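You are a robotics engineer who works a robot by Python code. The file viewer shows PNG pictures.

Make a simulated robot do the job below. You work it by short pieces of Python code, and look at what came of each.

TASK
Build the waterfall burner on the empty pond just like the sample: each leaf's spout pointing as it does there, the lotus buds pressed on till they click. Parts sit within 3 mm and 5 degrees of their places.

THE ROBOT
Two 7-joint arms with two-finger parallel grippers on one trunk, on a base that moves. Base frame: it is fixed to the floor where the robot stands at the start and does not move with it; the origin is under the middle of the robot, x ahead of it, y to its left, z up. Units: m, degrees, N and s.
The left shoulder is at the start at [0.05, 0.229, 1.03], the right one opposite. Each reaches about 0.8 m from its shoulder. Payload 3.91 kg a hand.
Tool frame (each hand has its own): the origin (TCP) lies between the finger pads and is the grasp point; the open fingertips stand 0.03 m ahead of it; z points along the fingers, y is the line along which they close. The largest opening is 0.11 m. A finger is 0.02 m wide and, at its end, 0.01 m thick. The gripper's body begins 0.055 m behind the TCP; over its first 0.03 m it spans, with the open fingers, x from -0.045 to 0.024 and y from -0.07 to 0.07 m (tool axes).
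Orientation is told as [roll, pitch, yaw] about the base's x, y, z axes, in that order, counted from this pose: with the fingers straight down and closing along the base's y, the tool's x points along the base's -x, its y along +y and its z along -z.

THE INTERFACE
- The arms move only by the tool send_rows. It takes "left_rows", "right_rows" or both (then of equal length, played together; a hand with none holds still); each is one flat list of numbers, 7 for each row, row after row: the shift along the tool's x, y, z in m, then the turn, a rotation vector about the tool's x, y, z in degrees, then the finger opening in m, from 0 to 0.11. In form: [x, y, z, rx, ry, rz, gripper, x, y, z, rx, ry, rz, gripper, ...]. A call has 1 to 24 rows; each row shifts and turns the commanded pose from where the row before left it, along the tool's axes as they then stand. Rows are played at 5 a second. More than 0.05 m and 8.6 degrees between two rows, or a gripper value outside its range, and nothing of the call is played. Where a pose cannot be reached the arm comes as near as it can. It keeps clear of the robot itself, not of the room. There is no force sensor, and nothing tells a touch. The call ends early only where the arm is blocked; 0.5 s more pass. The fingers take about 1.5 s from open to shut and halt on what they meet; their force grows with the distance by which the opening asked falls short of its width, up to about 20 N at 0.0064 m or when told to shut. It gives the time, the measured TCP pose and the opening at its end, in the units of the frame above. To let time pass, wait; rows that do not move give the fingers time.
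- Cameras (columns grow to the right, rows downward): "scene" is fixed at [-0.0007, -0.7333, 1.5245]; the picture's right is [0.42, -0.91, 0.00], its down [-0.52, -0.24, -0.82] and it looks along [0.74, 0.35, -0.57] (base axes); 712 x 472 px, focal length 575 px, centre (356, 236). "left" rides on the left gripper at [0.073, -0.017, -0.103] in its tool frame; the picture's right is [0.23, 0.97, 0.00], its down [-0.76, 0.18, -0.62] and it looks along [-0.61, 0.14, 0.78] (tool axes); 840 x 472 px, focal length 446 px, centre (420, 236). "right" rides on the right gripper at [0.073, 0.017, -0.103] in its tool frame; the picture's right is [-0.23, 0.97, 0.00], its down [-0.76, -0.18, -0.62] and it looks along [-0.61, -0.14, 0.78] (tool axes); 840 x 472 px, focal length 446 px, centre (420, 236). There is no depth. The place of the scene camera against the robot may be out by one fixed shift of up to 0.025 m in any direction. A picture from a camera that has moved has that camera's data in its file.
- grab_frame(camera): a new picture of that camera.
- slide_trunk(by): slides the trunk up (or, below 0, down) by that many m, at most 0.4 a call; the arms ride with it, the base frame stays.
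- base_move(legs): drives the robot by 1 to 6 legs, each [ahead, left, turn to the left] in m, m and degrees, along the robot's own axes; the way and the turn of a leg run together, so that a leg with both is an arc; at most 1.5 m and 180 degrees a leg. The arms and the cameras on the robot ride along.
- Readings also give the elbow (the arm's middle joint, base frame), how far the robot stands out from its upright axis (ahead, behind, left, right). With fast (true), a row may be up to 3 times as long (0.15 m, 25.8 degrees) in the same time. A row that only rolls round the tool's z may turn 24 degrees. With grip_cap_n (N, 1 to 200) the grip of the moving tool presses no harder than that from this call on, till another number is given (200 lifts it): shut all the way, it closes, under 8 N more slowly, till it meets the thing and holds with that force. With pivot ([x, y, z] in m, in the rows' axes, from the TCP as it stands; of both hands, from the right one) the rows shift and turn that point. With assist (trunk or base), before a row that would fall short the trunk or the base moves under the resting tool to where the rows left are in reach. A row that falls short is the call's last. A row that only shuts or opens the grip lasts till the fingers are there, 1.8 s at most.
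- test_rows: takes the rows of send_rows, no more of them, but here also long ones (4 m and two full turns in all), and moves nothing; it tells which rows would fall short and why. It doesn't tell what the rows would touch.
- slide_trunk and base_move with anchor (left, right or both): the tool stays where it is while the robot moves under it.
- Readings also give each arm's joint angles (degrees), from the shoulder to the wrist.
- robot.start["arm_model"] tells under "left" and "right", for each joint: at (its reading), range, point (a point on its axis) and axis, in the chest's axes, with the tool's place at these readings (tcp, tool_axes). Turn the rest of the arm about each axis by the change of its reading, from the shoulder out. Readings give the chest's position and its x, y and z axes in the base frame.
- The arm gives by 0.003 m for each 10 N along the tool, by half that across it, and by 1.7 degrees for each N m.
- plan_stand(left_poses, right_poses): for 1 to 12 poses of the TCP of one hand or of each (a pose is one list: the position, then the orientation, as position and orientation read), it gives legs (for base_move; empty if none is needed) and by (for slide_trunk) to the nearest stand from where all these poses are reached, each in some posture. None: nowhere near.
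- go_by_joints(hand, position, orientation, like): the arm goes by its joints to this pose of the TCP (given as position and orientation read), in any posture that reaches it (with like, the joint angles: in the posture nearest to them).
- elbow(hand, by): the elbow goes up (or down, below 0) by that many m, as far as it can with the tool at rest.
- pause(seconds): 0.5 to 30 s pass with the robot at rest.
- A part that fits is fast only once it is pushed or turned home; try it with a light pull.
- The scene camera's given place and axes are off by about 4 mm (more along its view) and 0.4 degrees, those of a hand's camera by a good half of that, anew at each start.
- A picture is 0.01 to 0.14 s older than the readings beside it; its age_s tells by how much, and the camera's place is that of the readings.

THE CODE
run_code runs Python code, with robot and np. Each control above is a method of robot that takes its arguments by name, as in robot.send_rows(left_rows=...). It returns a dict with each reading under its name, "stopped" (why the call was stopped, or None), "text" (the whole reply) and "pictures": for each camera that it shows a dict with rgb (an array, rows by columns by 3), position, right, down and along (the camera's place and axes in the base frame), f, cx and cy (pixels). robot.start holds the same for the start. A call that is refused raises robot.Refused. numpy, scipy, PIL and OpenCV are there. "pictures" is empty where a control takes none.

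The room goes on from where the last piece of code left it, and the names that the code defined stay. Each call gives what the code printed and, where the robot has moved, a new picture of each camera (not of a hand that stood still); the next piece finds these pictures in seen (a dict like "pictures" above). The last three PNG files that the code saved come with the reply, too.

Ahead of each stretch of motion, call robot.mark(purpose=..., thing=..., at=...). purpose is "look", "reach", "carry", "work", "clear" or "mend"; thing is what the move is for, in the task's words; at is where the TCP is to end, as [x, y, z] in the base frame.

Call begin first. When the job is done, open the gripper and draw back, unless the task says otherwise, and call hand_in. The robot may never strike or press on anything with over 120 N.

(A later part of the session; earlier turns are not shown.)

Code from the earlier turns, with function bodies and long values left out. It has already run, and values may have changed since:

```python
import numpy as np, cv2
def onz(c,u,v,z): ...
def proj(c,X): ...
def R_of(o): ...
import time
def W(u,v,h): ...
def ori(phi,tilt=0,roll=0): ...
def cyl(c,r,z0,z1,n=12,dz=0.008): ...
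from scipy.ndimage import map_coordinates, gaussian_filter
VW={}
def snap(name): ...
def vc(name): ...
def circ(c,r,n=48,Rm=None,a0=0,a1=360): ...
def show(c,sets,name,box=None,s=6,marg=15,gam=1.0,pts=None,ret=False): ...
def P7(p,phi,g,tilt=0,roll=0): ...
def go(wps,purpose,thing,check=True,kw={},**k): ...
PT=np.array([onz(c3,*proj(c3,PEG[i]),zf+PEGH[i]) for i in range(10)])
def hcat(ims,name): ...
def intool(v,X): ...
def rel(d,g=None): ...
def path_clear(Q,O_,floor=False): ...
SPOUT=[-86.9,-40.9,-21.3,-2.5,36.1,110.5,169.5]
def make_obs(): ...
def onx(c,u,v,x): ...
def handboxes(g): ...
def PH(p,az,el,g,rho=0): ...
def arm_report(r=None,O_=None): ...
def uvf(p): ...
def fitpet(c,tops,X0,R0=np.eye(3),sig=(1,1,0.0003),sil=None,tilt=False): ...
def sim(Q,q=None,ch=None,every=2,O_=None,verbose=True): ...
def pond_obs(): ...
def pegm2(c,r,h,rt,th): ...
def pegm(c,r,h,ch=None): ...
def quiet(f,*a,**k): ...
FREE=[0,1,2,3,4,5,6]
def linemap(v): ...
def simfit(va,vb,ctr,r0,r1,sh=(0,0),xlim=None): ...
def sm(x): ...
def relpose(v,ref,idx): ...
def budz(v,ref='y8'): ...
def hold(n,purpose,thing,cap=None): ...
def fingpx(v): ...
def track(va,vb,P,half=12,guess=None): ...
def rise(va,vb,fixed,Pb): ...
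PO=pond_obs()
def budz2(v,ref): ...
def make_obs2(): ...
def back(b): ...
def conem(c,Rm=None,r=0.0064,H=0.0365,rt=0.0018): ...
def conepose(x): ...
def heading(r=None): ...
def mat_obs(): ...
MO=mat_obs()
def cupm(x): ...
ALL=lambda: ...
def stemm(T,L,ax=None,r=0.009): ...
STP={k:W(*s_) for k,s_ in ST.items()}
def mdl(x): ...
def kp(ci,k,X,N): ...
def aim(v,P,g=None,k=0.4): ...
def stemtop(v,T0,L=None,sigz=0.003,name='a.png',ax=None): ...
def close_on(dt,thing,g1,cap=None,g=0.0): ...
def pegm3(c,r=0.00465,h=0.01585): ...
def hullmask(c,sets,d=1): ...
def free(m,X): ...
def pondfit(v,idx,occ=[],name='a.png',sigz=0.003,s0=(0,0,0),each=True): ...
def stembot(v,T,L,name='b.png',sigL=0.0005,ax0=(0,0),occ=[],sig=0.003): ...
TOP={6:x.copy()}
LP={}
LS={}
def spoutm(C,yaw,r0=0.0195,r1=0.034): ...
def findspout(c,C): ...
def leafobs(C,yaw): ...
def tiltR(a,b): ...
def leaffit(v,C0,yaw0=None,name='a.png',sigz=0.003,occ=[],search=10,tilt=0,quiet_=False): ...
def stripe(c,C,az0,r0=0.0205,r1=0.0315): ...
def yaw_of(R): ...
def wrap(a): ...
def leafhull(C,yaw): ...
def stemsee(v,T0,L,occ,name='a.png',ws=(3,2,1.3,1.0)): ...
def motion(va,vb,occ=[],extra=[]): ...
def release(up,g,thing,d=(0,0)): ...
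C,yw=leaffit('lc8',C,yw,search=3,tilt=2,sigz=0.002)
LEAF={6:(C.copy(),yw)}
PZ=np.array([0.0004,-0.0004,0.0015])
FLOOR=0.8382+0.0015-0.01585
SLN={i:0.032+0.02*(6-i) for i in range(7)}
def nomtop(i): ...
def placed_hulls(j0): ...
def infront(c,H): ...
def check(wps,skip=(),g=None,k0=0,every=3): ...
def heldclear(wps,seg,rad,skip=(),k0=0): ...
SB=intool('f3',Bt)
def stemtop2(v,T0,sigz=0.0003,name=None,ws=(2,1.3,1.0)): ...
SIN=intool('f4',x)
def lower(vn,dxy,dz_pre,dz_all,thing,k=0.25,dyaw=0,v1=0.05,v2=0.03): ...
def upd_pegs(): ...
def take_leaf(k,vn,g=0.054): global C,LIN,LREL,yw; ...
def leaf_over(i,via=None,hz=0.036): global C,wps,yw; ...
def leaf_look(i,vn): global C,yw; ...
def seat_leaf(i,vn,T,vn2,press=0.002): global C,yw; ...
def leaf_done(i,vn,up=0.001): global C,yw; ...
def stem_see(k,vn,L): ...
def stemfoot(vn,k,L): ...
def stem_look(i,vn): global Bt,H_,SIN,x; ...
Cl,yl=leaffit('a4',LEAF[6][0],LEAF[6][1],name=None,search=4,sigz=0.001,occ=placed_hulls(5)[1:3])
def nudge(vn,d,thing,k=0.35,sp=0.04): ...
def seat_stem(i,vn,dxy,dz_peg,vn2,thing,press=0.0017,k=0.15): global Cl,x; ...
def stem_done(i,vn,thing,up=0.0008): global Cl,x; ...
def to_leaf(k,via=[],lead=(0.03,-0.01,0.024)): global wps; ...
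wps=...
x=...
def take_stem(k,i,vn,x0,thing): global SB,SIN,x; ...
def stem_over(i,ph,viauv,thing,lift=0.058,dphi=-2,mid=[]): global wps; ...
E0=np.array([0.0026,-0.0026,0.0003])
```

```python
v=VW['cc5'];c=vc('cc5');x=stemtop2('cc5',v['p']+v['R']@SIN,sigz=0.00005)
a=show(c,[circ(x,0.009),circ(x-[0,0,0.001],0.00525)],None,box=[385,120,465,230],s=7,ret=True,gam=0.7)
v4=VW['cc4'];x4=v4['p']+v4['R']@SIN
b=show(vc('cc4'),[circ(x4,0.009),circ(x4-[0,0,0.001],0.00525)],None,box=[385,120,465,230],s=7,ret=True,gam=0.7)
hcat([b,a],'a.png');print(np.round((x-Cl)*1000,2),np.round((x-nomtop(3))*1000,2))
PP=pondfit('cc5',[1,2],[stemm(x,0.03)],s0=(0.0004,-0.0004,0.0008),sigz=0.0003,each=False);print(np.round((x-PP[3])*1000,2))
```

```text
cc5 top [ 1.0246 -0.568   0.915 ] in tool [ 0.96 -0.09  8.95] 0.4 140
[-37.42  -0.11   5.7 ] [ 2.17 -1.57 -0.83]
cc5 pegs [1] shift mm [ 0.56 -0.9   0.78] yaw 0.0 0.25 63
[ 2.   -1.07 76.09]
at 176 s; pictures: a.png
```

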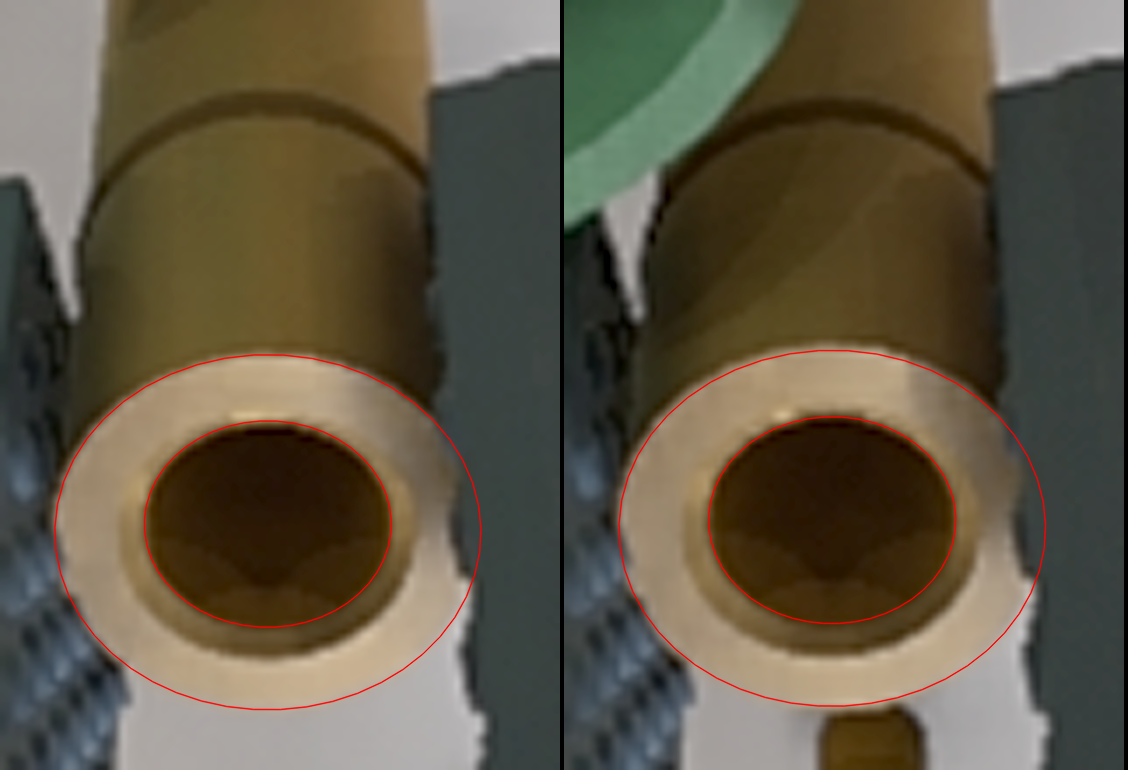

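```python
def stem_done(i,vn,thing,up=0.0008,d=(0,0)):
    global x,Cl
    release(up,0.026,thing,d)
    c=snap(vn);x0=x+[d[0],d[1],0];x=quiet(stemtop,vn,x0,sigz=0.0003,name=None);x=stemtop2(vn,onz(c,*proj(c,x),x0[2]),sigz=0.0001,name='b.png')
    try:
        Cl,yl=leaffit(vn,LEAF[i+1][0],LEAF[i+1][1],name=None,search=4,sigz=0.001,occ=[stemm(x,0.005)]);LEAF[i+1]=(Cl.copy(),LEAF[i+1][1])
        print('   top - prev leaf',np.round((x-Cl)*1000,2),'nominal',np.round((PT[i]-PT[i+1])[:2]*1000,2),'6')
    except Exception as e:print('prev leaf hidden')
    print('   top - nominal',np.round((x-nomtop(i))*1000,2))
    TOP[i]=x.copy();FREE.remove(i);PO['st%d'%i]=cyl(x,0.0092,FLOOR,x[2],16,0.004);upd_pegs()
    return intool(vn,x)
t=stem_done(3,'cc6','fourth stem',up=0.0004,d=(-0.0013,0.0009))
```

```text
t 176.7 stopped None | uvh [0.557 0.321 0.116] err mm [ 3.8 -3.4 -0.5] deg [ 0.41 -0.05  0.1 ] grip 0.0261
   q [-51.4, 135.2, 6.4, 78.9, -41.9, 51.1, -26.9] elbow [0.354 0.193 0.483] chest z 1.1676
cc6 top [ 1.0216 -0.5661  0.915 ] in tool [-0.12 -0.88  8.03] 0.36 210
cc6 leaf [ 1.0619 -0.5681  0.9096] d [-0.3 -1.3  0.6] tilt [-0.  0.] | spout yaw 36.3 36.3 sd 71.73 az 305.9 | 0.17 941 in tool [ 38.3 -13.1  13.5]
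   top - prev leaf [-40.28   2.06   5.43] nominal [-39.83   1.73] 6
   top - nominal [-0.88  0.42 -0.85]
at 177 s; pictures: scene, right, b.png
```

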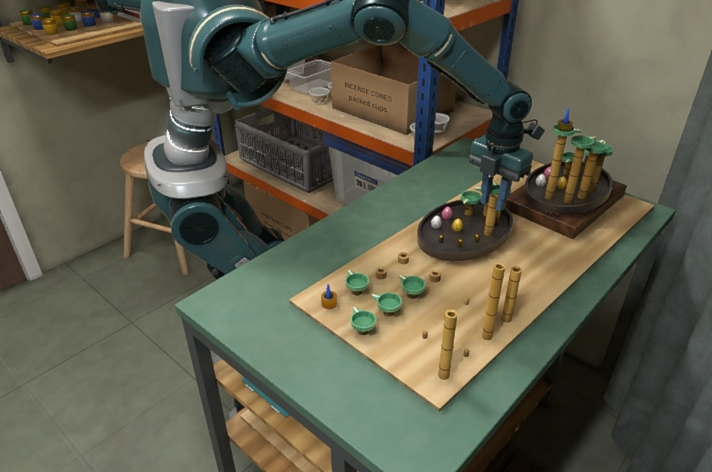

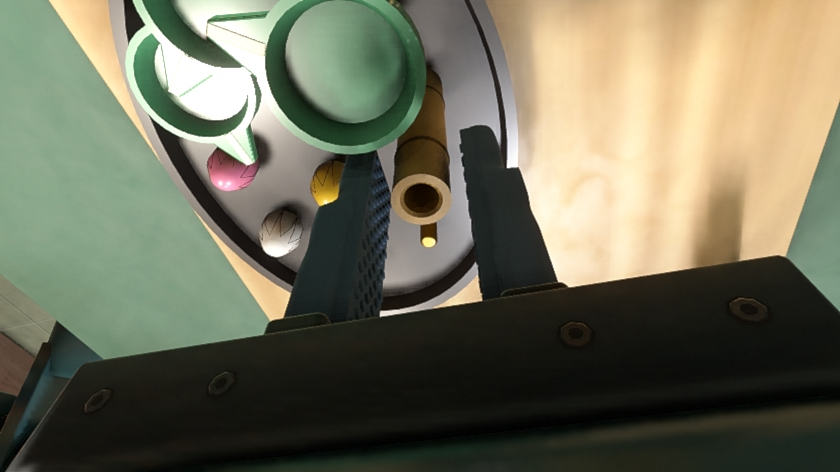

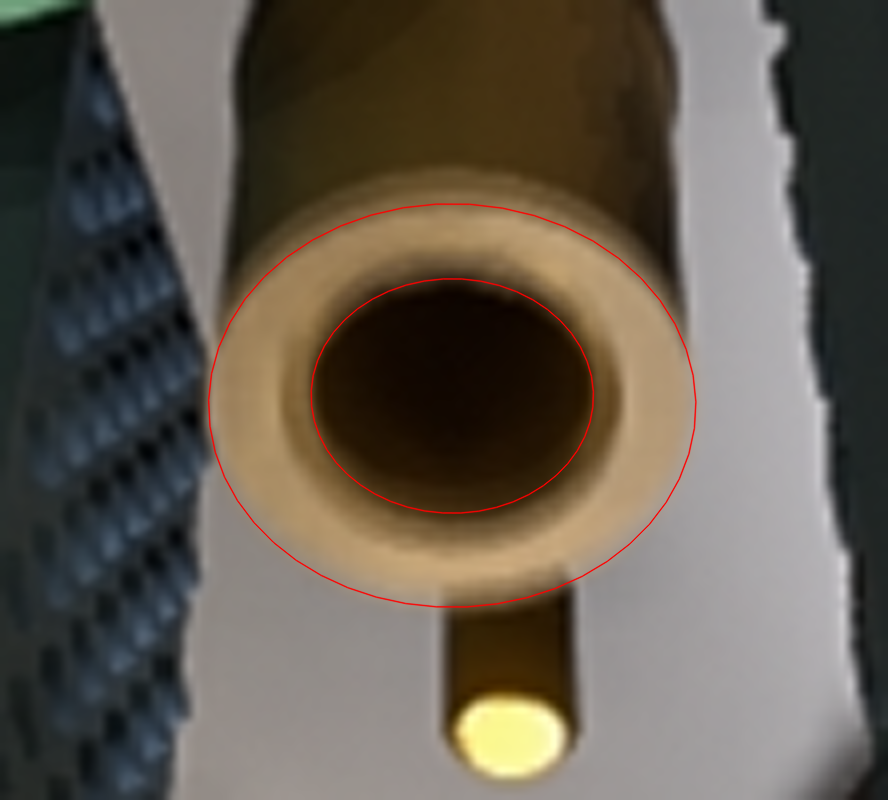

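```python
fr=[robot.grab_frame(camera='right') for _ in range(4)]
for f_ in fr:
    VW['tmp']=dict(VW['cc6']);VW['tmp']['rgb']=f_['pictures']['right']['rgb'];print(f_.get('time'),end=' ');xx=stemtop2('tmp',x,sigz=0.0001,ws=(4,2,1.3,1.0))
c=snap('cc7');x=stemtop2('cc7',xx,sigz=0.0001,name='b.png');Cl,yl=leaffit('cc7',LEAF[4][0],LEAF[4][1],name=None,search=4,sigz=0.001,occ=[stemm(x,0.005)])
print('top - prev leaf',np.round((x-Cl)*1000,2),'nominal',np.round((PT[3]-PT[4])[:2]*1000,2),'top - nominal',np.round((x-nomtop(3))*1000,2))
```

```text
None tmp top [ 1.022  -0.5663  0.915 ] in tool [ 0.31 -0.83  8.02] 0.14 209
None tmp top [ 1.022  -0.5663  0.915 ] in tool [ 0.31 -0.83  8.02] 0.14 209
None tmp top [ 1.022  -0.5663  0.915 ] in tool [ 0.31 -0.83  8.02] 0.13 209
None tmp top [ 1.022  -0.5663  0.915 ] in tool [ 0.31 -0.83  8.02] 0.14 209
cc7 top [ 1.022  -0.5663  0.915 ] in tool [ 0.31 -0.82  8.02] 0.14 209
cc7 leaf [ 1.0618 -0.568   0.9094] d [-0.1  0.1 -0.1] tilt [-0.  0.] | spout yaw 36.3 36.3 sd 67.64 az 305.9 | 0.18 950 in tool [ 38.1 -13.2  13.6]
top - prev leaf [-39.74   1.74   5.57] nominal [-39.83   1.73] top - nominal [-0.44  0.21 -0.84]
at 177 s; pictures: b.png
```

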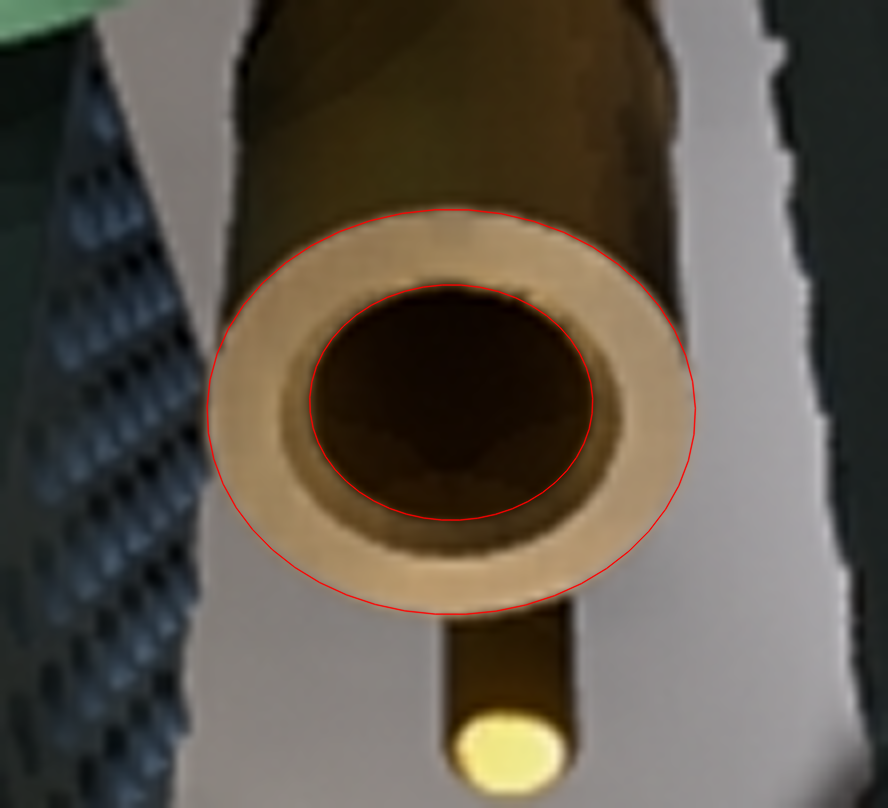

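```python
TOP[3]=x.copy();LEAF[4]=(Cl.copy(),35.8);PO['st3']=cyl(x,0.0092,FLOOR,x[2],16,0.004)
k='f';E0=np.array([0.0023,-0.002,0.0])
if to_leaf(k,[(P7(W(0.48,0.318,0.155),155,0.036),0.05,0.22)],lead=(0.022,-0.007,0.026))>0.008:
    r=go(wps,'reach','leaf');c=snap('lf1');LP[k],LS[k]=leaffit('lf1',LP[k],LS[k],sigz=0.001)
```

```text
16 rows; hand [(0.013, 't+', 'st3'), (0.014, 't-', 'st3'), (0.018, 't+', 'Lf')] arm [(0.142, 'wrist', 'D')] 
   joints min [ -44.  117.  -54.   82.  -65.   42. -126.    0.] max [  6. 135.   4. 104. -43.  55. -28.   0.]
16 rows: every row is in reach
t 180.8 stopped None | uvh [0.311 0.314 0.079] err mm [ 4.5 -3.6 -0.3] deg [-0.01 -0.32 -0.13] grip 0.0543
   q [8.3, 115.5, -54.4, 103.2, -66.7, 43.6, -125.0] elbow [0.151 0.173 0.48 ] chest z 1.1676
lf1 leaf [ 0.7882 -0.4847  0.8379] d [ 0.1 -1.3  0.4] tilt [-0. -0.] | spout yaw 70.5 70.4 sd 193.45 az 271.7 | 0.14 761 in tool [-0.9 -2.1 47.6]
at 181 s; pictures: scene, right, a.png
```

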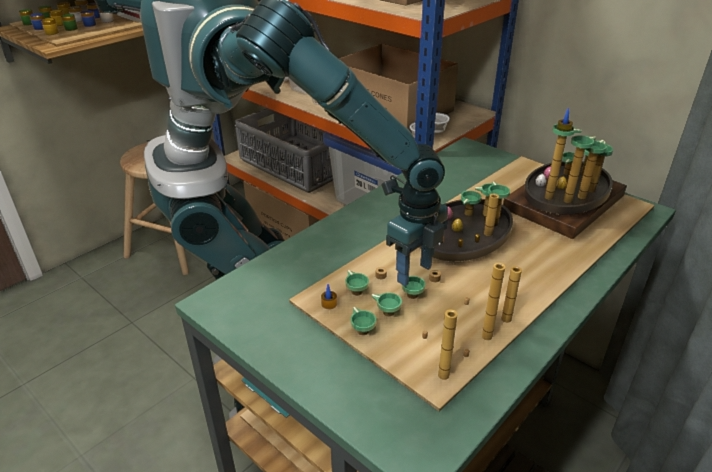

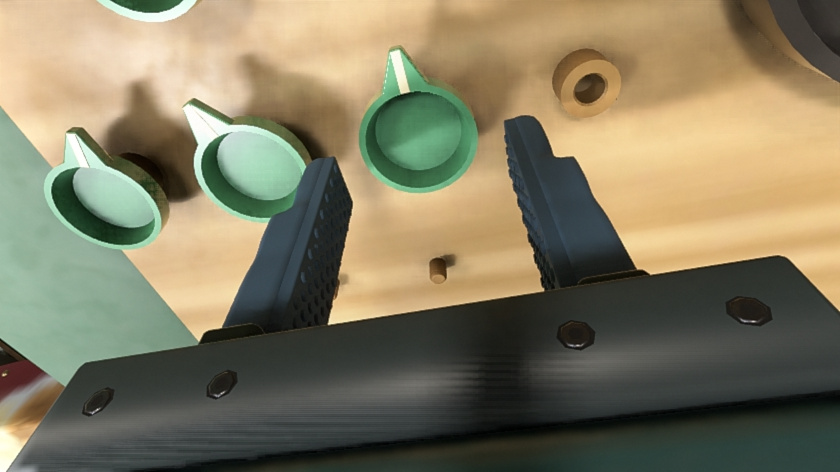

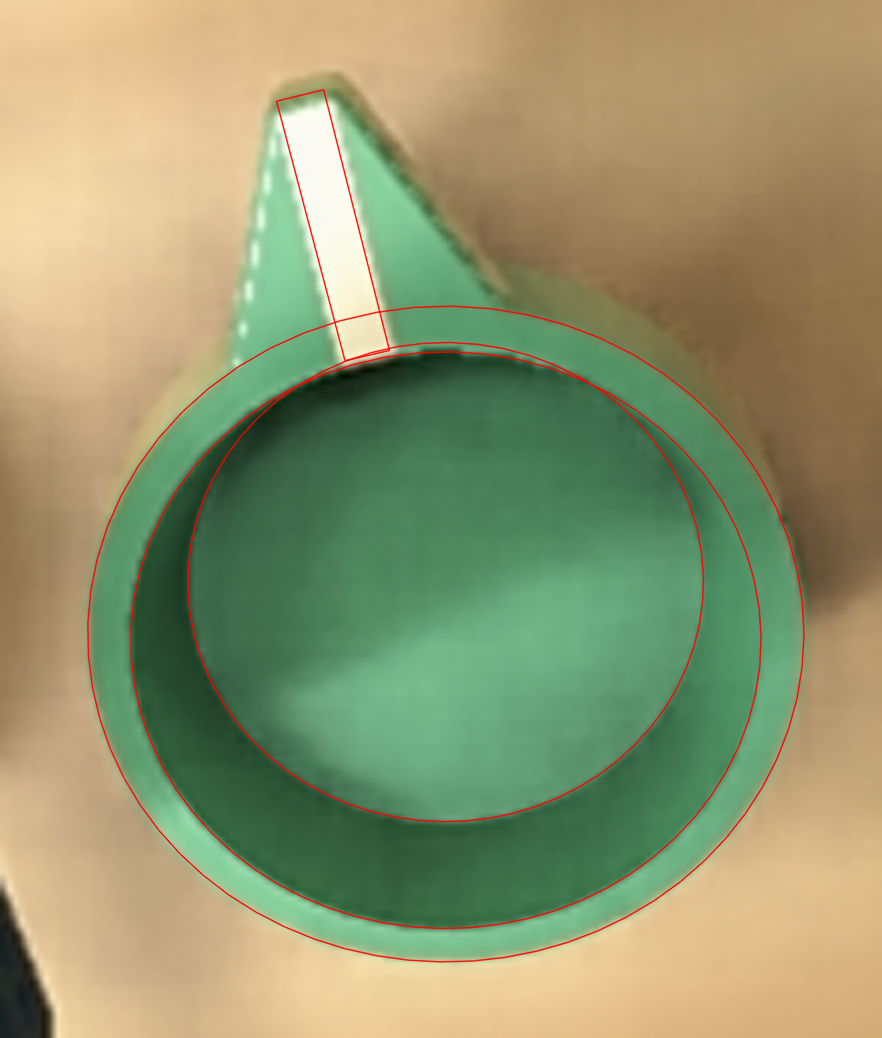

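```python
for kk in 'ed':LP[kk],LS[kk]=leaffit('lf1',LP[kk],LS[kk],sigz=0.0005,name=None);MO['L'+kk]=leafobs(LP[kk],LS[kk])
take_leaf('f','lf1')
E0=np.array([0.003,-0.003,0.0])
if abs(leaffit.tilt).max()<2 and leaf_over(3)>0.006:
    r=go(wps,'carry','leaf');est=leaf_look(3,'lf4')
```

```text
lf1 leaf [ 0.7266 -0.4625  0.8378] d [ 0.7 -0.1  0.4] tilt [-0.  0.] | spout yaw 88.6 88.1 sd 28.78 az 253.6 | 0.11 518 in tool [ -0.7 -67.6  47.4]
lf1 leaf [ 0.6648 -0.4403  0.8374] d [ 0.4 -1.1  0.8] tilt [-0.  0.] | spout yaw 53.8 53.8 sd 101.45 az 288.4 | 0.11 671 in tool [  -0.6 -133.2   47.5]
[(0.006, 't-', 'Le'), (0.017, 'f-', 'Le'), (0.054, 't-', 'La')]
3 rows: every row is in reach
t 181.8 stopped None | uvh [0.308 0.315 0.052] err mm [ 3.3 -3.   0.2] deg [ 0.12 -0.26 -0.23] grip 0.0543
   q [6.2, 111.7, -54.7, 101.2, -69.5, 41.3, -123.8] elbow [0.153 0.183 0.461] chest z 1.1676
lf2 leaf [ 0.7885 -0.4846  0.8379] d [0.3 0.1 0. ] tilt [-0. -0.] | spout yaw 70.4 70.5 sd 205.9 az 271.8 | 0.18 858 in tool [ 0.3  0.4 19.9]
t 182.6 stopped None | uvh [0.308 0.313 0.051] err mm [ 3.1 -1.2 -0. ] deg [ 0.06 -0.44 -0.03] grip 0.0435
   q [6.2, 111.7, -54.6, 101.3, -69.6, 41.3, -123.6] elbow [0.153 0.183 0.461] chest z 1.1676
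lf3 leaf [ 0.7871 -0.4838  0.837 ] d [-1.5  0.8 -0.9] tilt [-0.  -0.1] | spout yaw 70.4 70.4 sd 207.94 az 271.8 | 0.16 718 in tool [ 0.4  0.  19.8]
in hand [ 0.4  0.  19.8] spout rel 179.95
phi 164.6
14 rows; hand [(0.025, 't-', 'Le'), (0.028, 't+', 'st3'), (0.03, 't-', 'st3')] arm [(0.145, 'wrist', 'D')] 
   joints min [ -43.  117.  -56.   81.  -66.   44. -127.    0.] max [ 11. 137.   2. 106. -40.  56. -45.   0.]
   held [(0.024, 'st3'), (0.03, 'lf4'), (0.045, 'st4'), (0.053, 'lf5')]
   held [(0.012, 'st3'), (0.021, 'lf4'), (0.041, 'st4'), (0.052, 'Le')]
14 rows: every row is in reach
t 186.0 stopped None | uvh [0.558 0.32  0.166] err mm [ 4.4 -2.5  1.6] deg [ 0.29 -0.31 -0.05] grip 0.0433
   q [-44.3, 134.0, 7.3, 80.0, -44.6, 58.0, -43.2] elbow [0.331 0.185 0.503] chest z 1.1676
lf4 leaf [ 1.0238 -0.566   0.9525] d [-0.   0.   0.1] tilt [0.5 0.1] | spout yaw 357.3 357.3 sd 153.79 az 344.9 | 0.14 692 in tool [ 0.3 -0.  19.7]
code124:10: RuntimeWarning: invalid value encountered in scalar divide
  return float((w*ys).sum()/w.sum()),float(ys[j]),float(best[j])
lf4 leaf [ 1.0619 -0.5683  0.91  ] d [ 0.1 -0.3  0.6] tilt [-0. -0.] | spout yaw nan 23.8 sd 0.0 az nan | 0.14 538 in tool [38.3  0.8 62.4]
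Traceback (most recent call last):
  File "code164", line 6, in <module>
    r=go(wps,'carry','leaf');est=leaf_look(3,'lf4')
                                 ~~~~~~~~~^^^^^^^^^
  File "code143", line 19, in leaf_look
    Cl,yl=leaffit(vn,LEAF[i+1][0],LEAF[i+1][1],name=None,search=4,sigz=0.001,occ=occ);ims.append(leaffit.img)
          ~~~~~~~^^^^^^^^^^^^^^^^^^^^^^^^^^^^^^^^^^^^^^^^^^^^^^^^^^^^^^^^^^^^^^^^^^^^
  File "code123", line 28, in leaffit
    img=show(c,mdl(x)+[spoutm(x[:3],s1)],None,marg=14,s=6,ret=True)
  File "code26", line 68, in show
    A=np.vstack(Q);box=[int(A[:,0].min()-marg),int(A[:,1].min()-marg),int(A[:,0].max()+marg),int(A[:,1].max()+marg)]
                        ~~~^^^^^^^^^^^^^^^^^^^
ValueError: cannot convert float NaN to integer
at 186 s; pictures: scene, right, a.png
```

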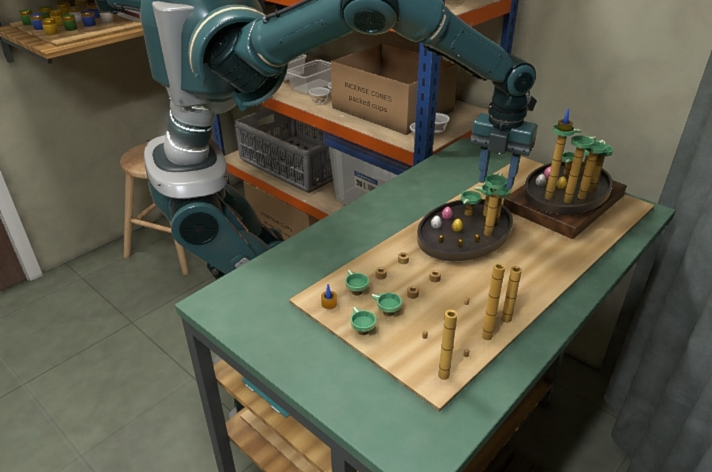

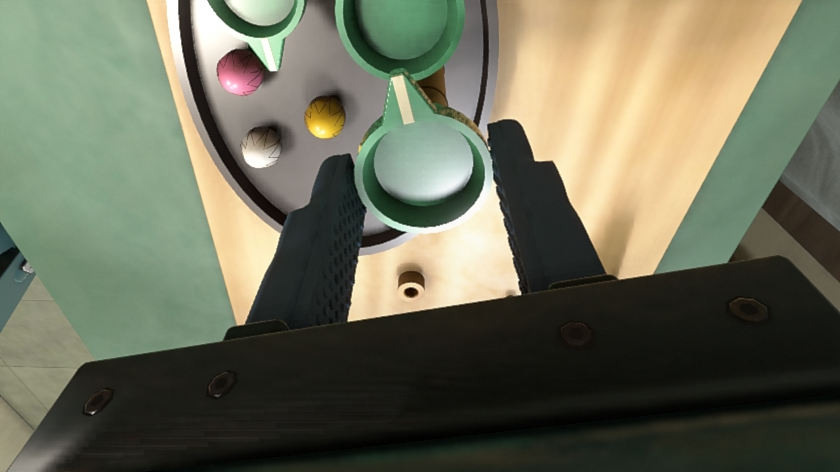

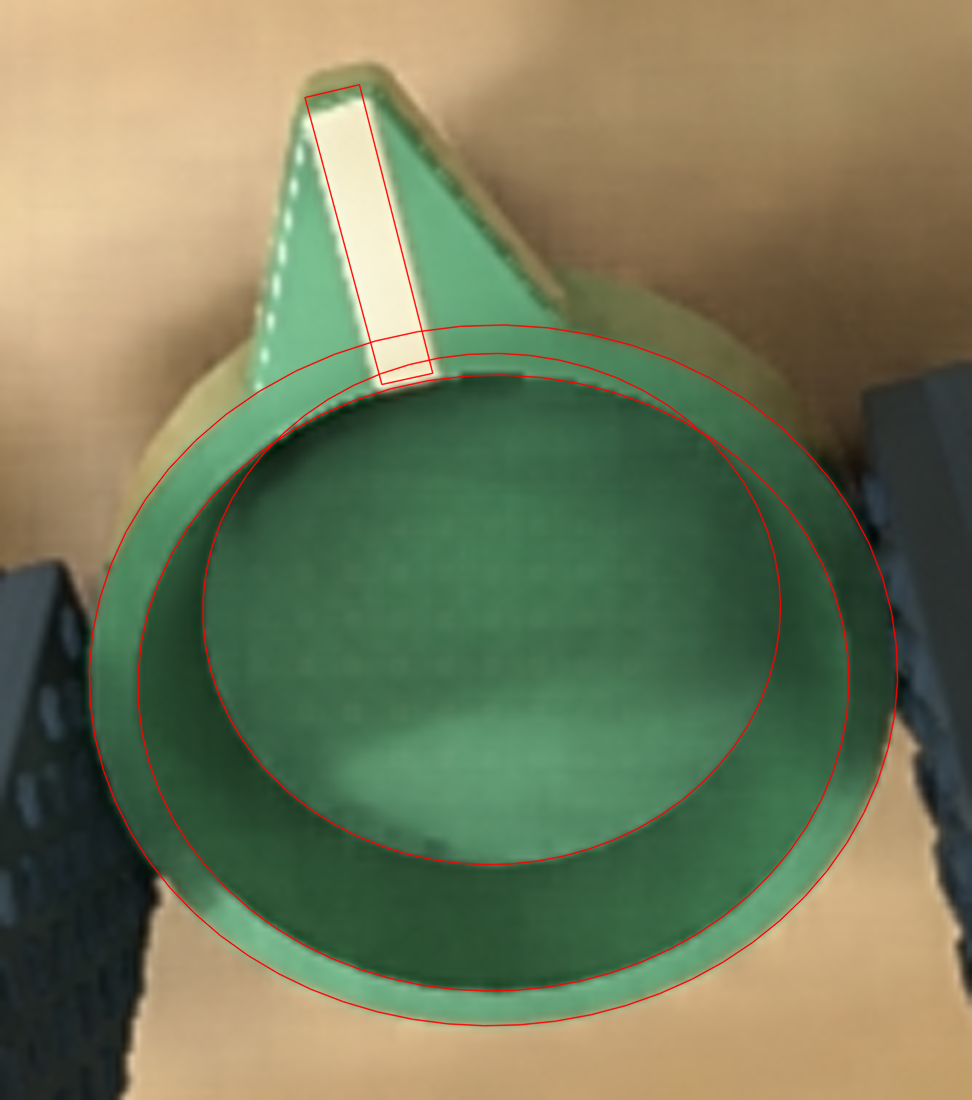

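```python
def stripe(c,C,az0,r0=0.0205,r1=0.0315):
    a=np.radians(az0);q=proj(c,C+r1*np.array([np.cos(a),np.sin(a),0]))
    if not(6<q[0]<833 and 6<q[1]<465):return float(az0),float('nan'),0.0
    img=gaussian_filter(c['rgb'].astype(np.float32).min(2),0.5);rs=np.linspace(r0,r1,16)[:,None];best=[]
    ys=az0+np.arange(-12,12.01,0.1)
    for yw in ys:
        a=np.radians(yw);e1=np.array([np.cos(a),np.sin(a),0]);e2=np.array([-np.sin(a),np.cos(a),0])
        S=lambda t:map_coordinates(img,proj(c,C+[0,0,0.0003]+rs*e1+t*e2).T[::-1],order=1)
        best.append((S(-0.0011)+S(0.0011)+0.5*S(0)-1.25*(S(-0.0019)+S(0.0019))).mean())
    best=np.array(best);j=best.argmax();w=np.clip(best-0.7*best[j],0,None)*(np.abs(ys-ys[j])<3)
    if w.sum()<=0:return float(az0),float('nan'),0.0
    return float((w*ys).sum()/w.sum()),float(ys[j]),float(best[j])
est=leaf_look(3,'lf4')
```

```text
lf4 leaf [ 1.0238 -0.566   0.9525] d [-0.   0.   0.1] tilt [0.5 0.1] | spout yaw 357.3 357.3 sd 157.68 az 344.9 | 0.14 696 in tool [ 0.3 -0.  19.7]
lf4 leaf [ 1.0619 -0.5683  0.9101] d [ 0.1 -0.3  0.6] tilt [-0. -0.] | spout yaw 35.8 nan sd 0.0 az 306.4 | 0.15 537 in tool [38.3  0.8 62.3]
no pegs none in view
   stem top - leaf by prev leaf [ -1.65  -0.51 -36.91]
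   stem top - leaf by reading [ -1.78  -0.25 -37.51]
   spout err -0.19
at 186 s; pictures: a.png
```

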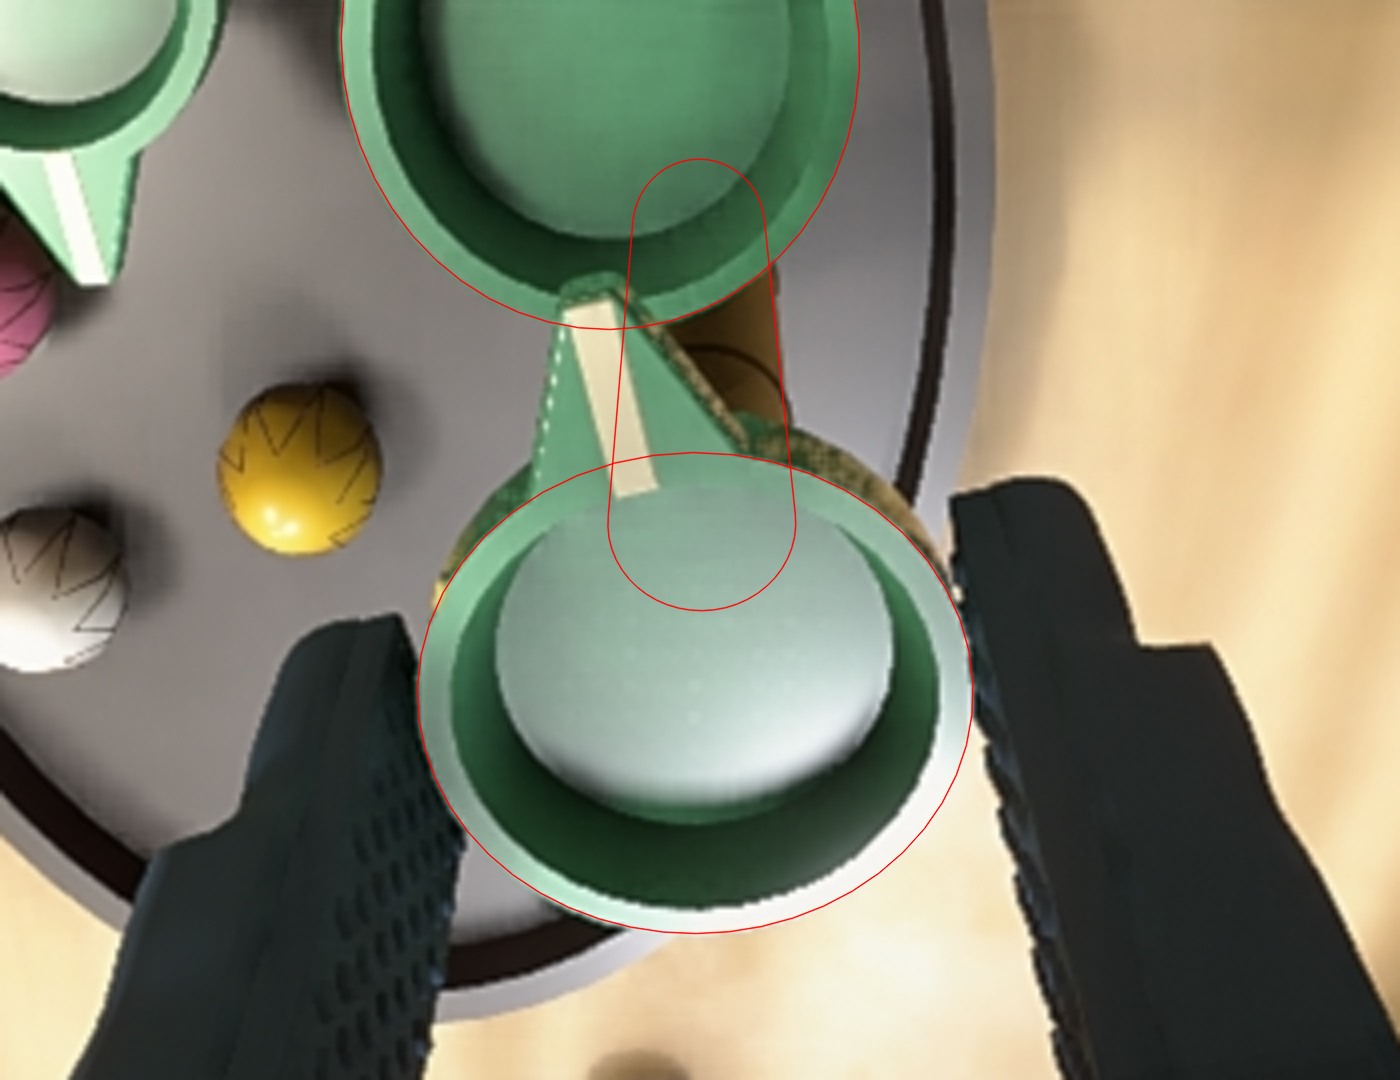

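```python
seat_leaf(3,'lf4',C+[-0.0017,-0.0004,-0.0372],'lf5',press=0.0015)
```

```text
5 rows: every row is in reach
t 187.2 stopped None | uvh [0.556 0.322 0.143] err mm [ 3.  -3.4  2.6] deg [ 0.18 -0.41 -0.24] grip 0.0433
   q [-47.5, 133.5, 7.8, 79.6, -45.0, 55.2, -43.4] elbow [0.34  0.192 0.49 ] chest z 1.1677
lf5 leaf [ 1.021  -0.5663  0.9296] d [-0.  0.  0.] tilt [0.4 0.1] | spout yaw 357.4 357.3 sd 150.88 az 344.8 | 0.15 702 in tool [ 0.3 -0.  19.8]
lf5 leaf [ 1.0613 -0.5674  0.9097] d [-0.5  0.6  0.2] tilt [-0. -0.] | spout yaw 35.8 nan sd 0.0 az 306.4 | 0.16 659 in tool [40.5 -0.6 39.9]
   leaf - prev leaf [-40.28   1.08  19.92] nominal [-39.83   1.73] 20 | leaf - stem top [-1.000e+00 -1.000e-02  1.457e+01] spout err -0.14
at 187 s; pictures: scene, right
```

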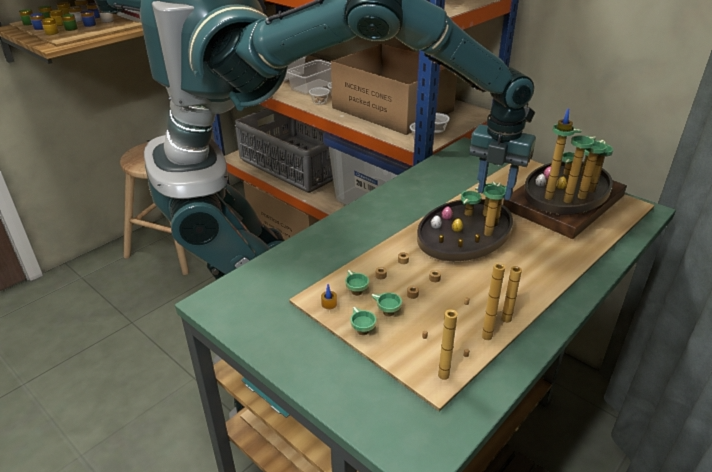

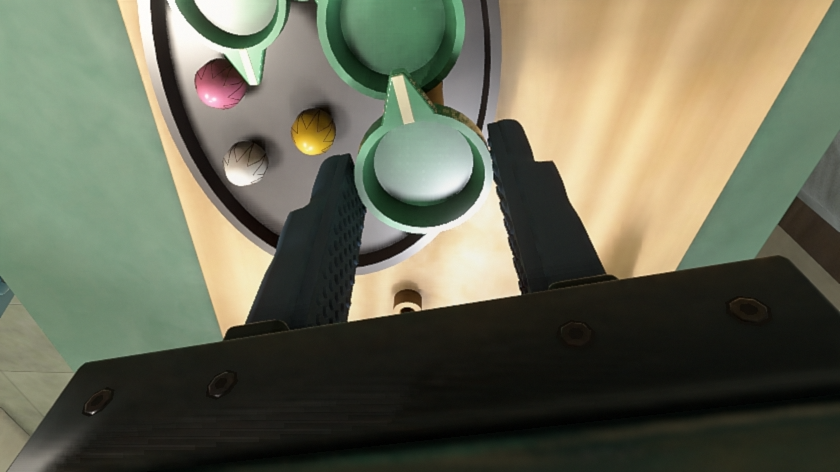

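```python
_release=release
def release(up,g,thing,d=(0,0)):
    r=_release(up,g,thing,d);time.sleep(0.6);robot.grab_frame(camera='right');return r
leaf_done(3,'lf6')
E0=np.array([0.0028,-0.0024,-0.0003])
hv=STP['E']+[0,0,0.048]-E0
wps=[(rel([0,0,0.036]),0.02,0.12),(P7(hv+[0.012,0.004,0.016],184,0.036),0.018,0.22),(P7(hv,185,0.036),0,0.10)]
if abs(wrap(yw-SPOUT[3]))<2 and check(wps,k0=2)>0.012:
    r=go(wps,'reach','fifth stem');arm_report(O_=ALL())
    c=snap('e1');x=stem_see('E','e1',SLN[2])
```

```text
t 187.8 stopped None | uvh [0.556 0.32  0.142] err mm [ 4.  -2.6  1.1] deg [ 0.19 -0.31 -0.24] grip 0.0564
   q [-47.3, 133.5, 7.6, 80.0, -45.1, 55.0, -43.2] elbow [0.338 0.191 0.491] chest z 1.1675
lf6 leaf [ 1.0218 -0.5664  0.9296] d [ 0.8 -0.1  0. ] tilt [-0.2  0.2] | spout yaw 357.4 357.4 sd 176.47 az 344.8 | 0.14 860 in tool [ 1.1  0.3 18.9]
lf6 leaf [ 1.0618 -0.5681  0.9097] d [ 0.  -0.1  0.2] tilt [-0. -0.] | spout yaw 35.8 nan sd 0.0 az 306.4 | 0.17 649 in tool [41.   0.2 39. ]
   leaf - prev leaf [-40.     1.66  19.92] nominal [-39.83   1.73] spout err -0.14
9 rows; hand [(0.02, 't+', 'E'), (0.021, 't-', 'E'), (0.022, 't-', 'lf3')] arm [(0.166, 'wrist', 'D')] 
   joints min [-43. 115.  -5.  51. -47.  59. -58.   0.] max [-35. 131.   4.  80. -43.  70. -44.   0.]
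9 rows: every row is in reach
t 190.2 stopped None | uvh [0.371 0.479 0.161] err mm [ 3.6 -3.3 -1.5] deg [0.22 0.01 0.1 ] grip 0.0363
   q [-46.2, 115.5, 1.1, 48.8, -42.8, 70.5, -58.9] elbow [0.255 0.217 0.436] chest z 1.1676
   clear arm [(0.167, 'wrist', 'D'), (0.169, 'fore2', 'D')] hand [(0.019, 't-', 'E'), (0.019, 't+', 'E'), (0.045, 'f-', 'E')]
e1 top [ 0.7957 -0.6577  0.9204] in tool [-2.35 -1.93 46.83] 0.1 192
e1 bottom [ 0.7953 -0.6578  0.8086] lean mm [-4.3000e-01 -9.0000e-02  1.1182e+02] 0.33 165
at 190 s; pictures: scene, right, a.png
```

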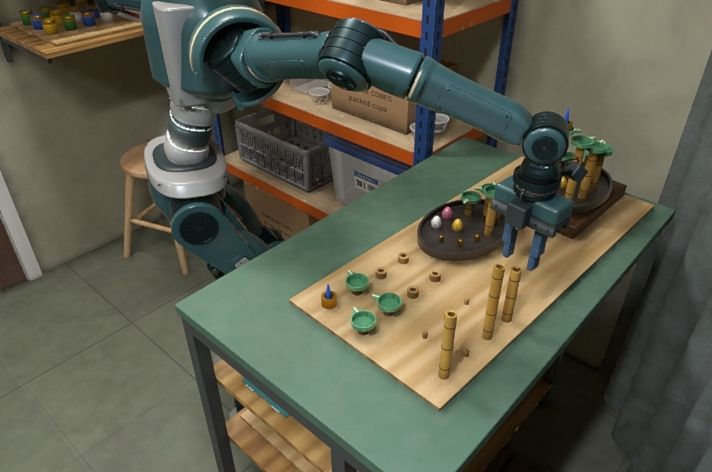

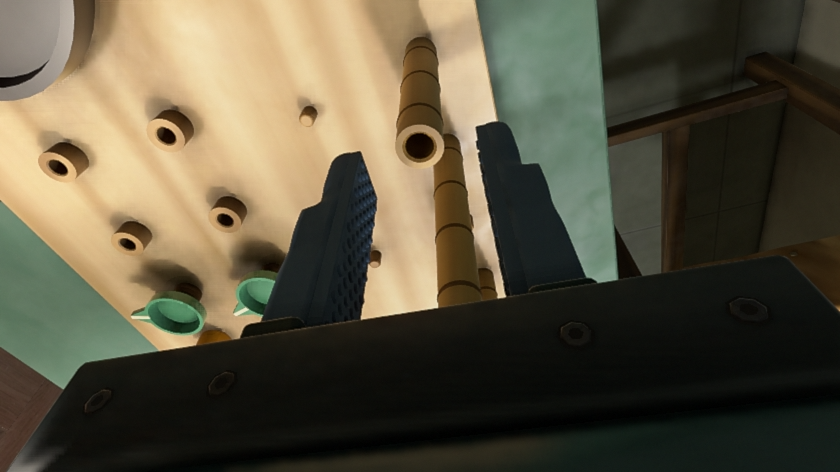

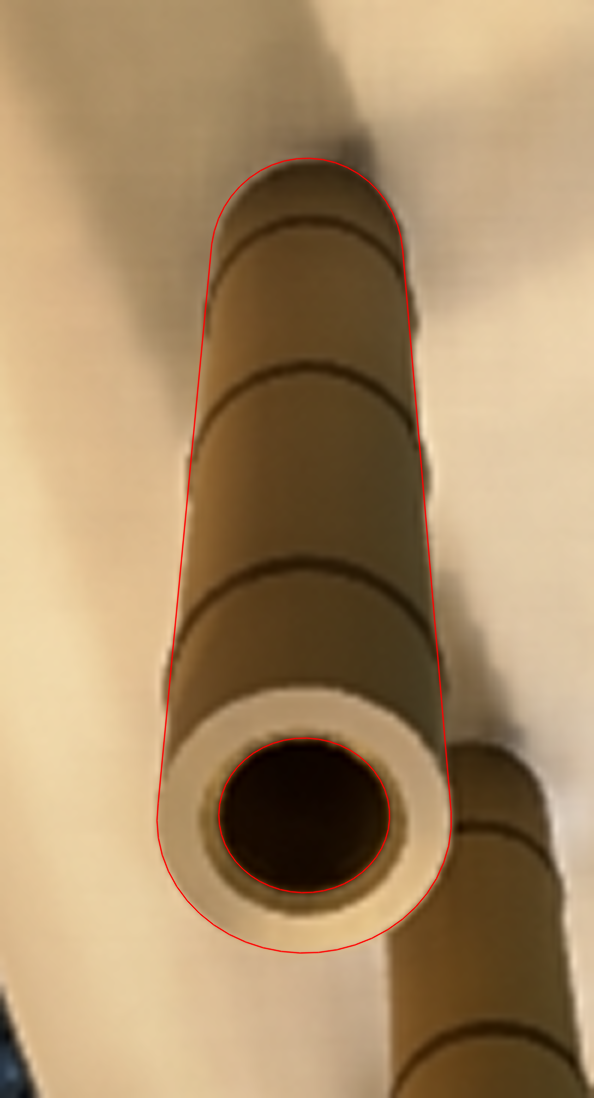

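```python
take_stem('E',2,'e1',x,'fifth stem')
E0=np.array([0.003,-0.003,0.0003])
if np.hypot(SB[0],SB[1])<0.004 and stem_over(2,202,(0.485,0.348),'fifth stem')>0.006:
    r=go(wps,'carry','fifth stem');est=stem_look(2,'e4')
```

```text
[(0.036, 'bump', 'D'), (0.037, 'body', 'D'), (0.043, 'f+', 'D')]
4 rows: every row is in reach
t 191.3 stopped None | uvh [0.368 0.476 0.125] err mm [ 2.8 -2.5  0.3] deg [0.17 0.15 0.2 ] grip 0.0279
   q [-52.5, 114.3, 3.5, 49.2, -41.4, 66.1, -59.4] elbow [0.257 0.219 0.425] chest z 1.1676
e2 top [ 0.7953 -0.6578  0.9216] in tool [ 0.43 -0.27 10.01] 0.12 230
t 192.3 stopped None | uvh [0.369 0.477 0.126] err mm [ 2.9 -2.7  0.6] deg [0.17 0.15 0.2 ] grip 0.0174
   q [-52.4, 114.4, 3.5, 49.2, -41.4, 66.1, -59.4] elbow [0.257 0.219 0.425] chest z 1.1676
e3 top [ 0.7953 -0.6581  0.9219] in tool [ 0.38 -0.11 10.01] 0.11 139
e3 bottom [ 0.7949 -0.658   0.8099] lean mm [-4.70e-01  8.00e-02  1.12e+02] 0.44 192
in hand top [ 0.4 -0.1 10. ] bottom [  0.3   0.2 122. ]
10 rows; hand [(0.017, 't-', 'lf3'), (0.019, 't-', 'lf3'), (0.021, 't+', 'lf3')] arm [(0.133, 'wrist', 'D')] 
   joints min [-49. 114. -10.  51. -46.  53. -58.   0.] max [-29. 134.   1.  89. -42.  70.  -9.   0.]
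   held [(0.008, 'lf3'), (0.012, 'pegs'), (0.021, 'st3'), (0.028, 'rim')]
10 rows: every row is in reach
t 194.9 stopped None | uvh [0.516 0.318 0.167] err mm [ 2.2 -3.5 -0.2] deg [ 0.36 -0.04  0.1 ] grip 0.0174
   q [-36.0, 134.3, -4.0, 87.2, -41.7, 53.5, -9.4] elbow [0.309 0.176 0.524] chest z 1.1681
e4 top [ 0.9847 -0.5523  0.963 ] in tool [ 0.42 -0.17 10.  ] 0.1 125
e4 bottom [ 0.9844 -0.5517  0.851 ] lean mm [ -0.27   0.55 112.  ] 0.51 125
   bottom in tool [  0.26   0.21 122.  ] was [  0.26   0.21 122.01]
no pegs none in view
own peg hidden
e4 leaf [ 1.0211 -0.567   0.9294] d [-0.7 -0.6 -0.2] tilt [-0.  0.] | spout yaw 357.4 nan sd 0.0 az 344.8 | 0.15 770 in tool [ 38.  -11.9  43.6]
   peg - bottom by prev leaf [ -0.71  -0.69 -11.79]
   peg - bottom by reading [  0.65  -0.14 -11.39]
at 195 s; pictures: scene, right, a.png
```

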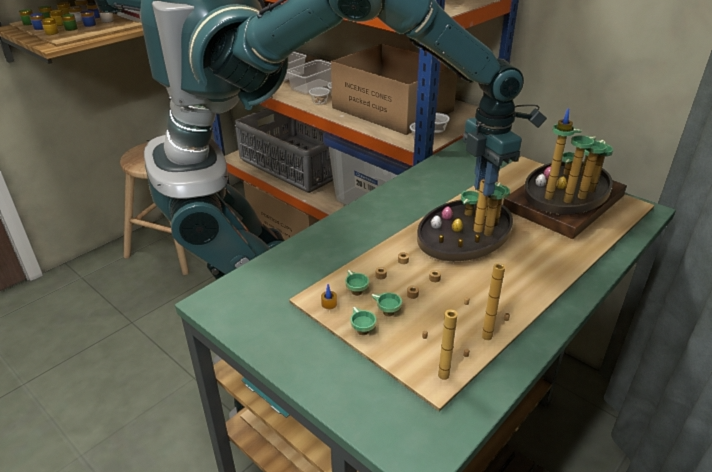

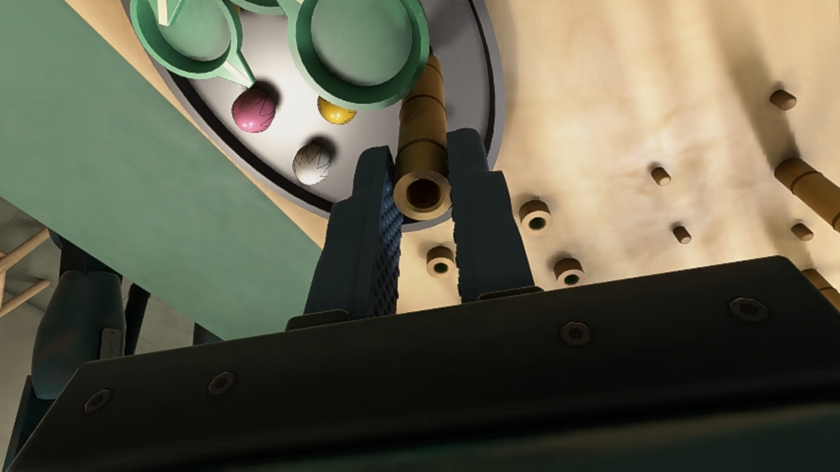

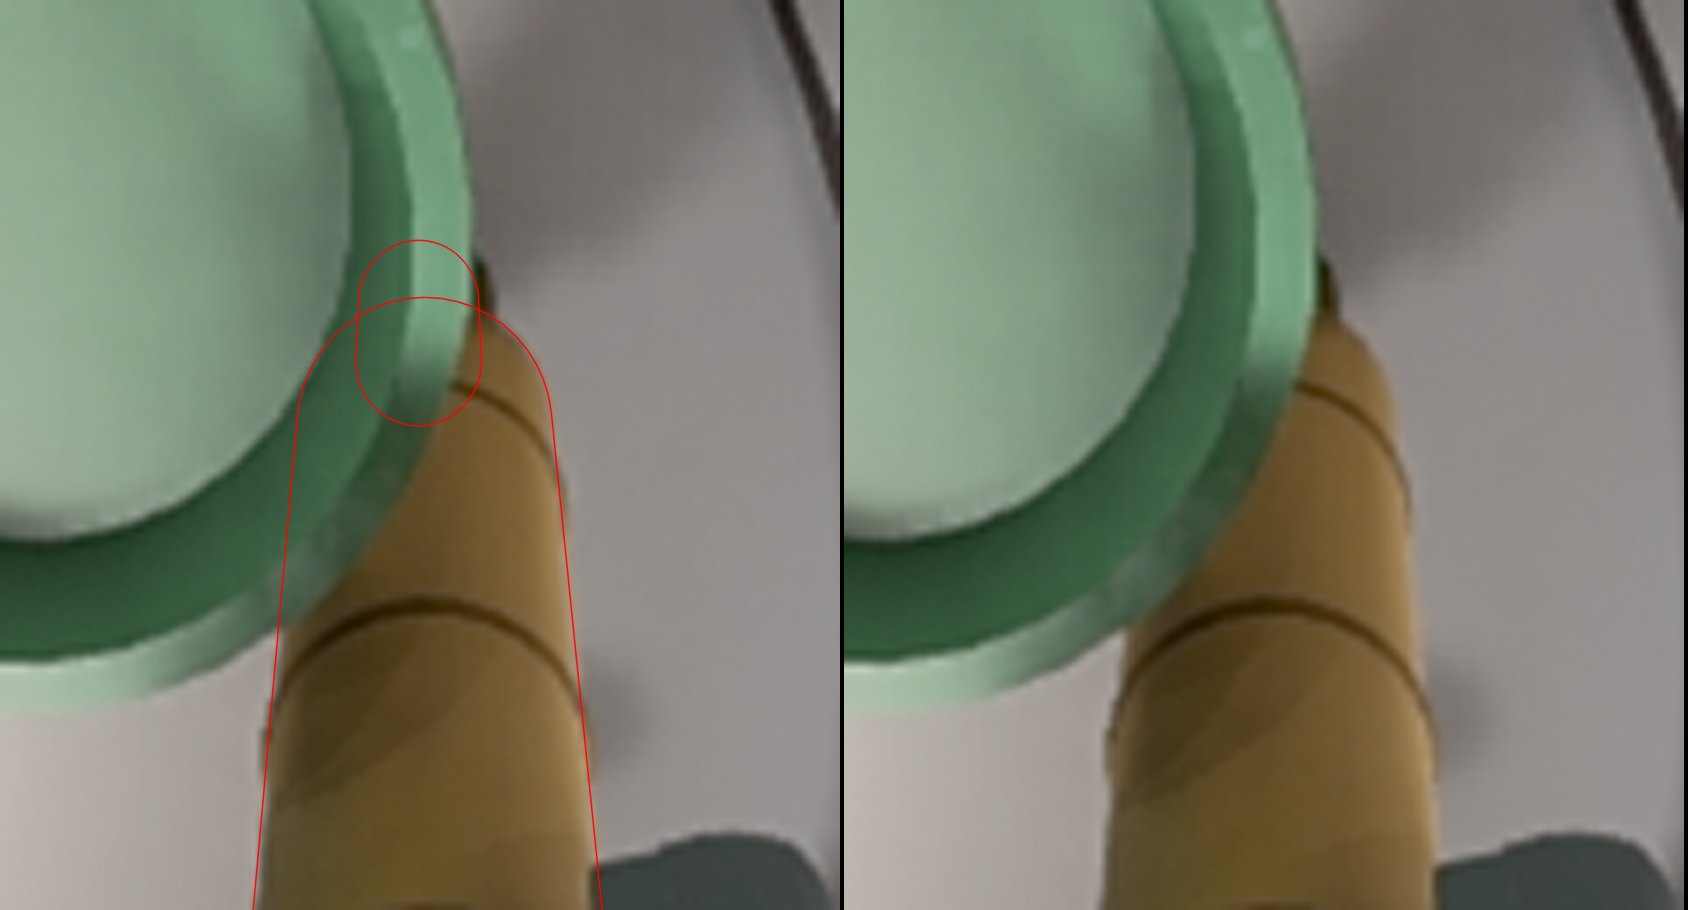

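```python
seat_stem(2,'e4',(-0.0005,-0.0009),-0.0116,'e5','fifth stem',k=0.3)
v=VW['e5'];x=stemtop2('e5',v['p']+v['R']@SIN,sigz=0.00005);print('top - prev leaf',np.round((x-Cl)*1000,2),'top - nominal',np.round((x-nomtop(2))*1000,2))
```

```text
6 rows: every row is in reach
t 196.5 stopped None | uvh [0.516 0.319 0.138] err mm [ 2.3 -2.9  0.6] deg [ 0.36 -0.04  0.1 ] grip 0.0174
   q [-40.6, 133.5, -2.8, 86.5, -42.3, 50.2, -9.4] elbow [0.321 0.185 0.51 ] chest z 1.1682
e5 top [ 0.9847 -0.5532  0.935 ] in tool [ 0.47 -0.13  9.93] 0.09 139
e5 leaf [ 1.0213 -0.5665  0.9294] d [-0.5 -0.1 -0.2] tilt [-0.  0.] | spout yaw 357.4 nan sd 0.0 az 344.8 | 0.2 868 in tool [ 37.2 -13.2  15.5]
   top - prev leaf [-36.6   13.39   5.62] nominal [-37.39  14.63] 6
e5 top [ 0.9847 -0.5531  0.935 ] in tool [ 0.43 -0.14 10.  ] 0.09 140
top - prev leaf [-36.63  13.42   5.55] top - nominal [-0.4  -1.27 -0.88]
at 197 s; pictures: scene, right
```

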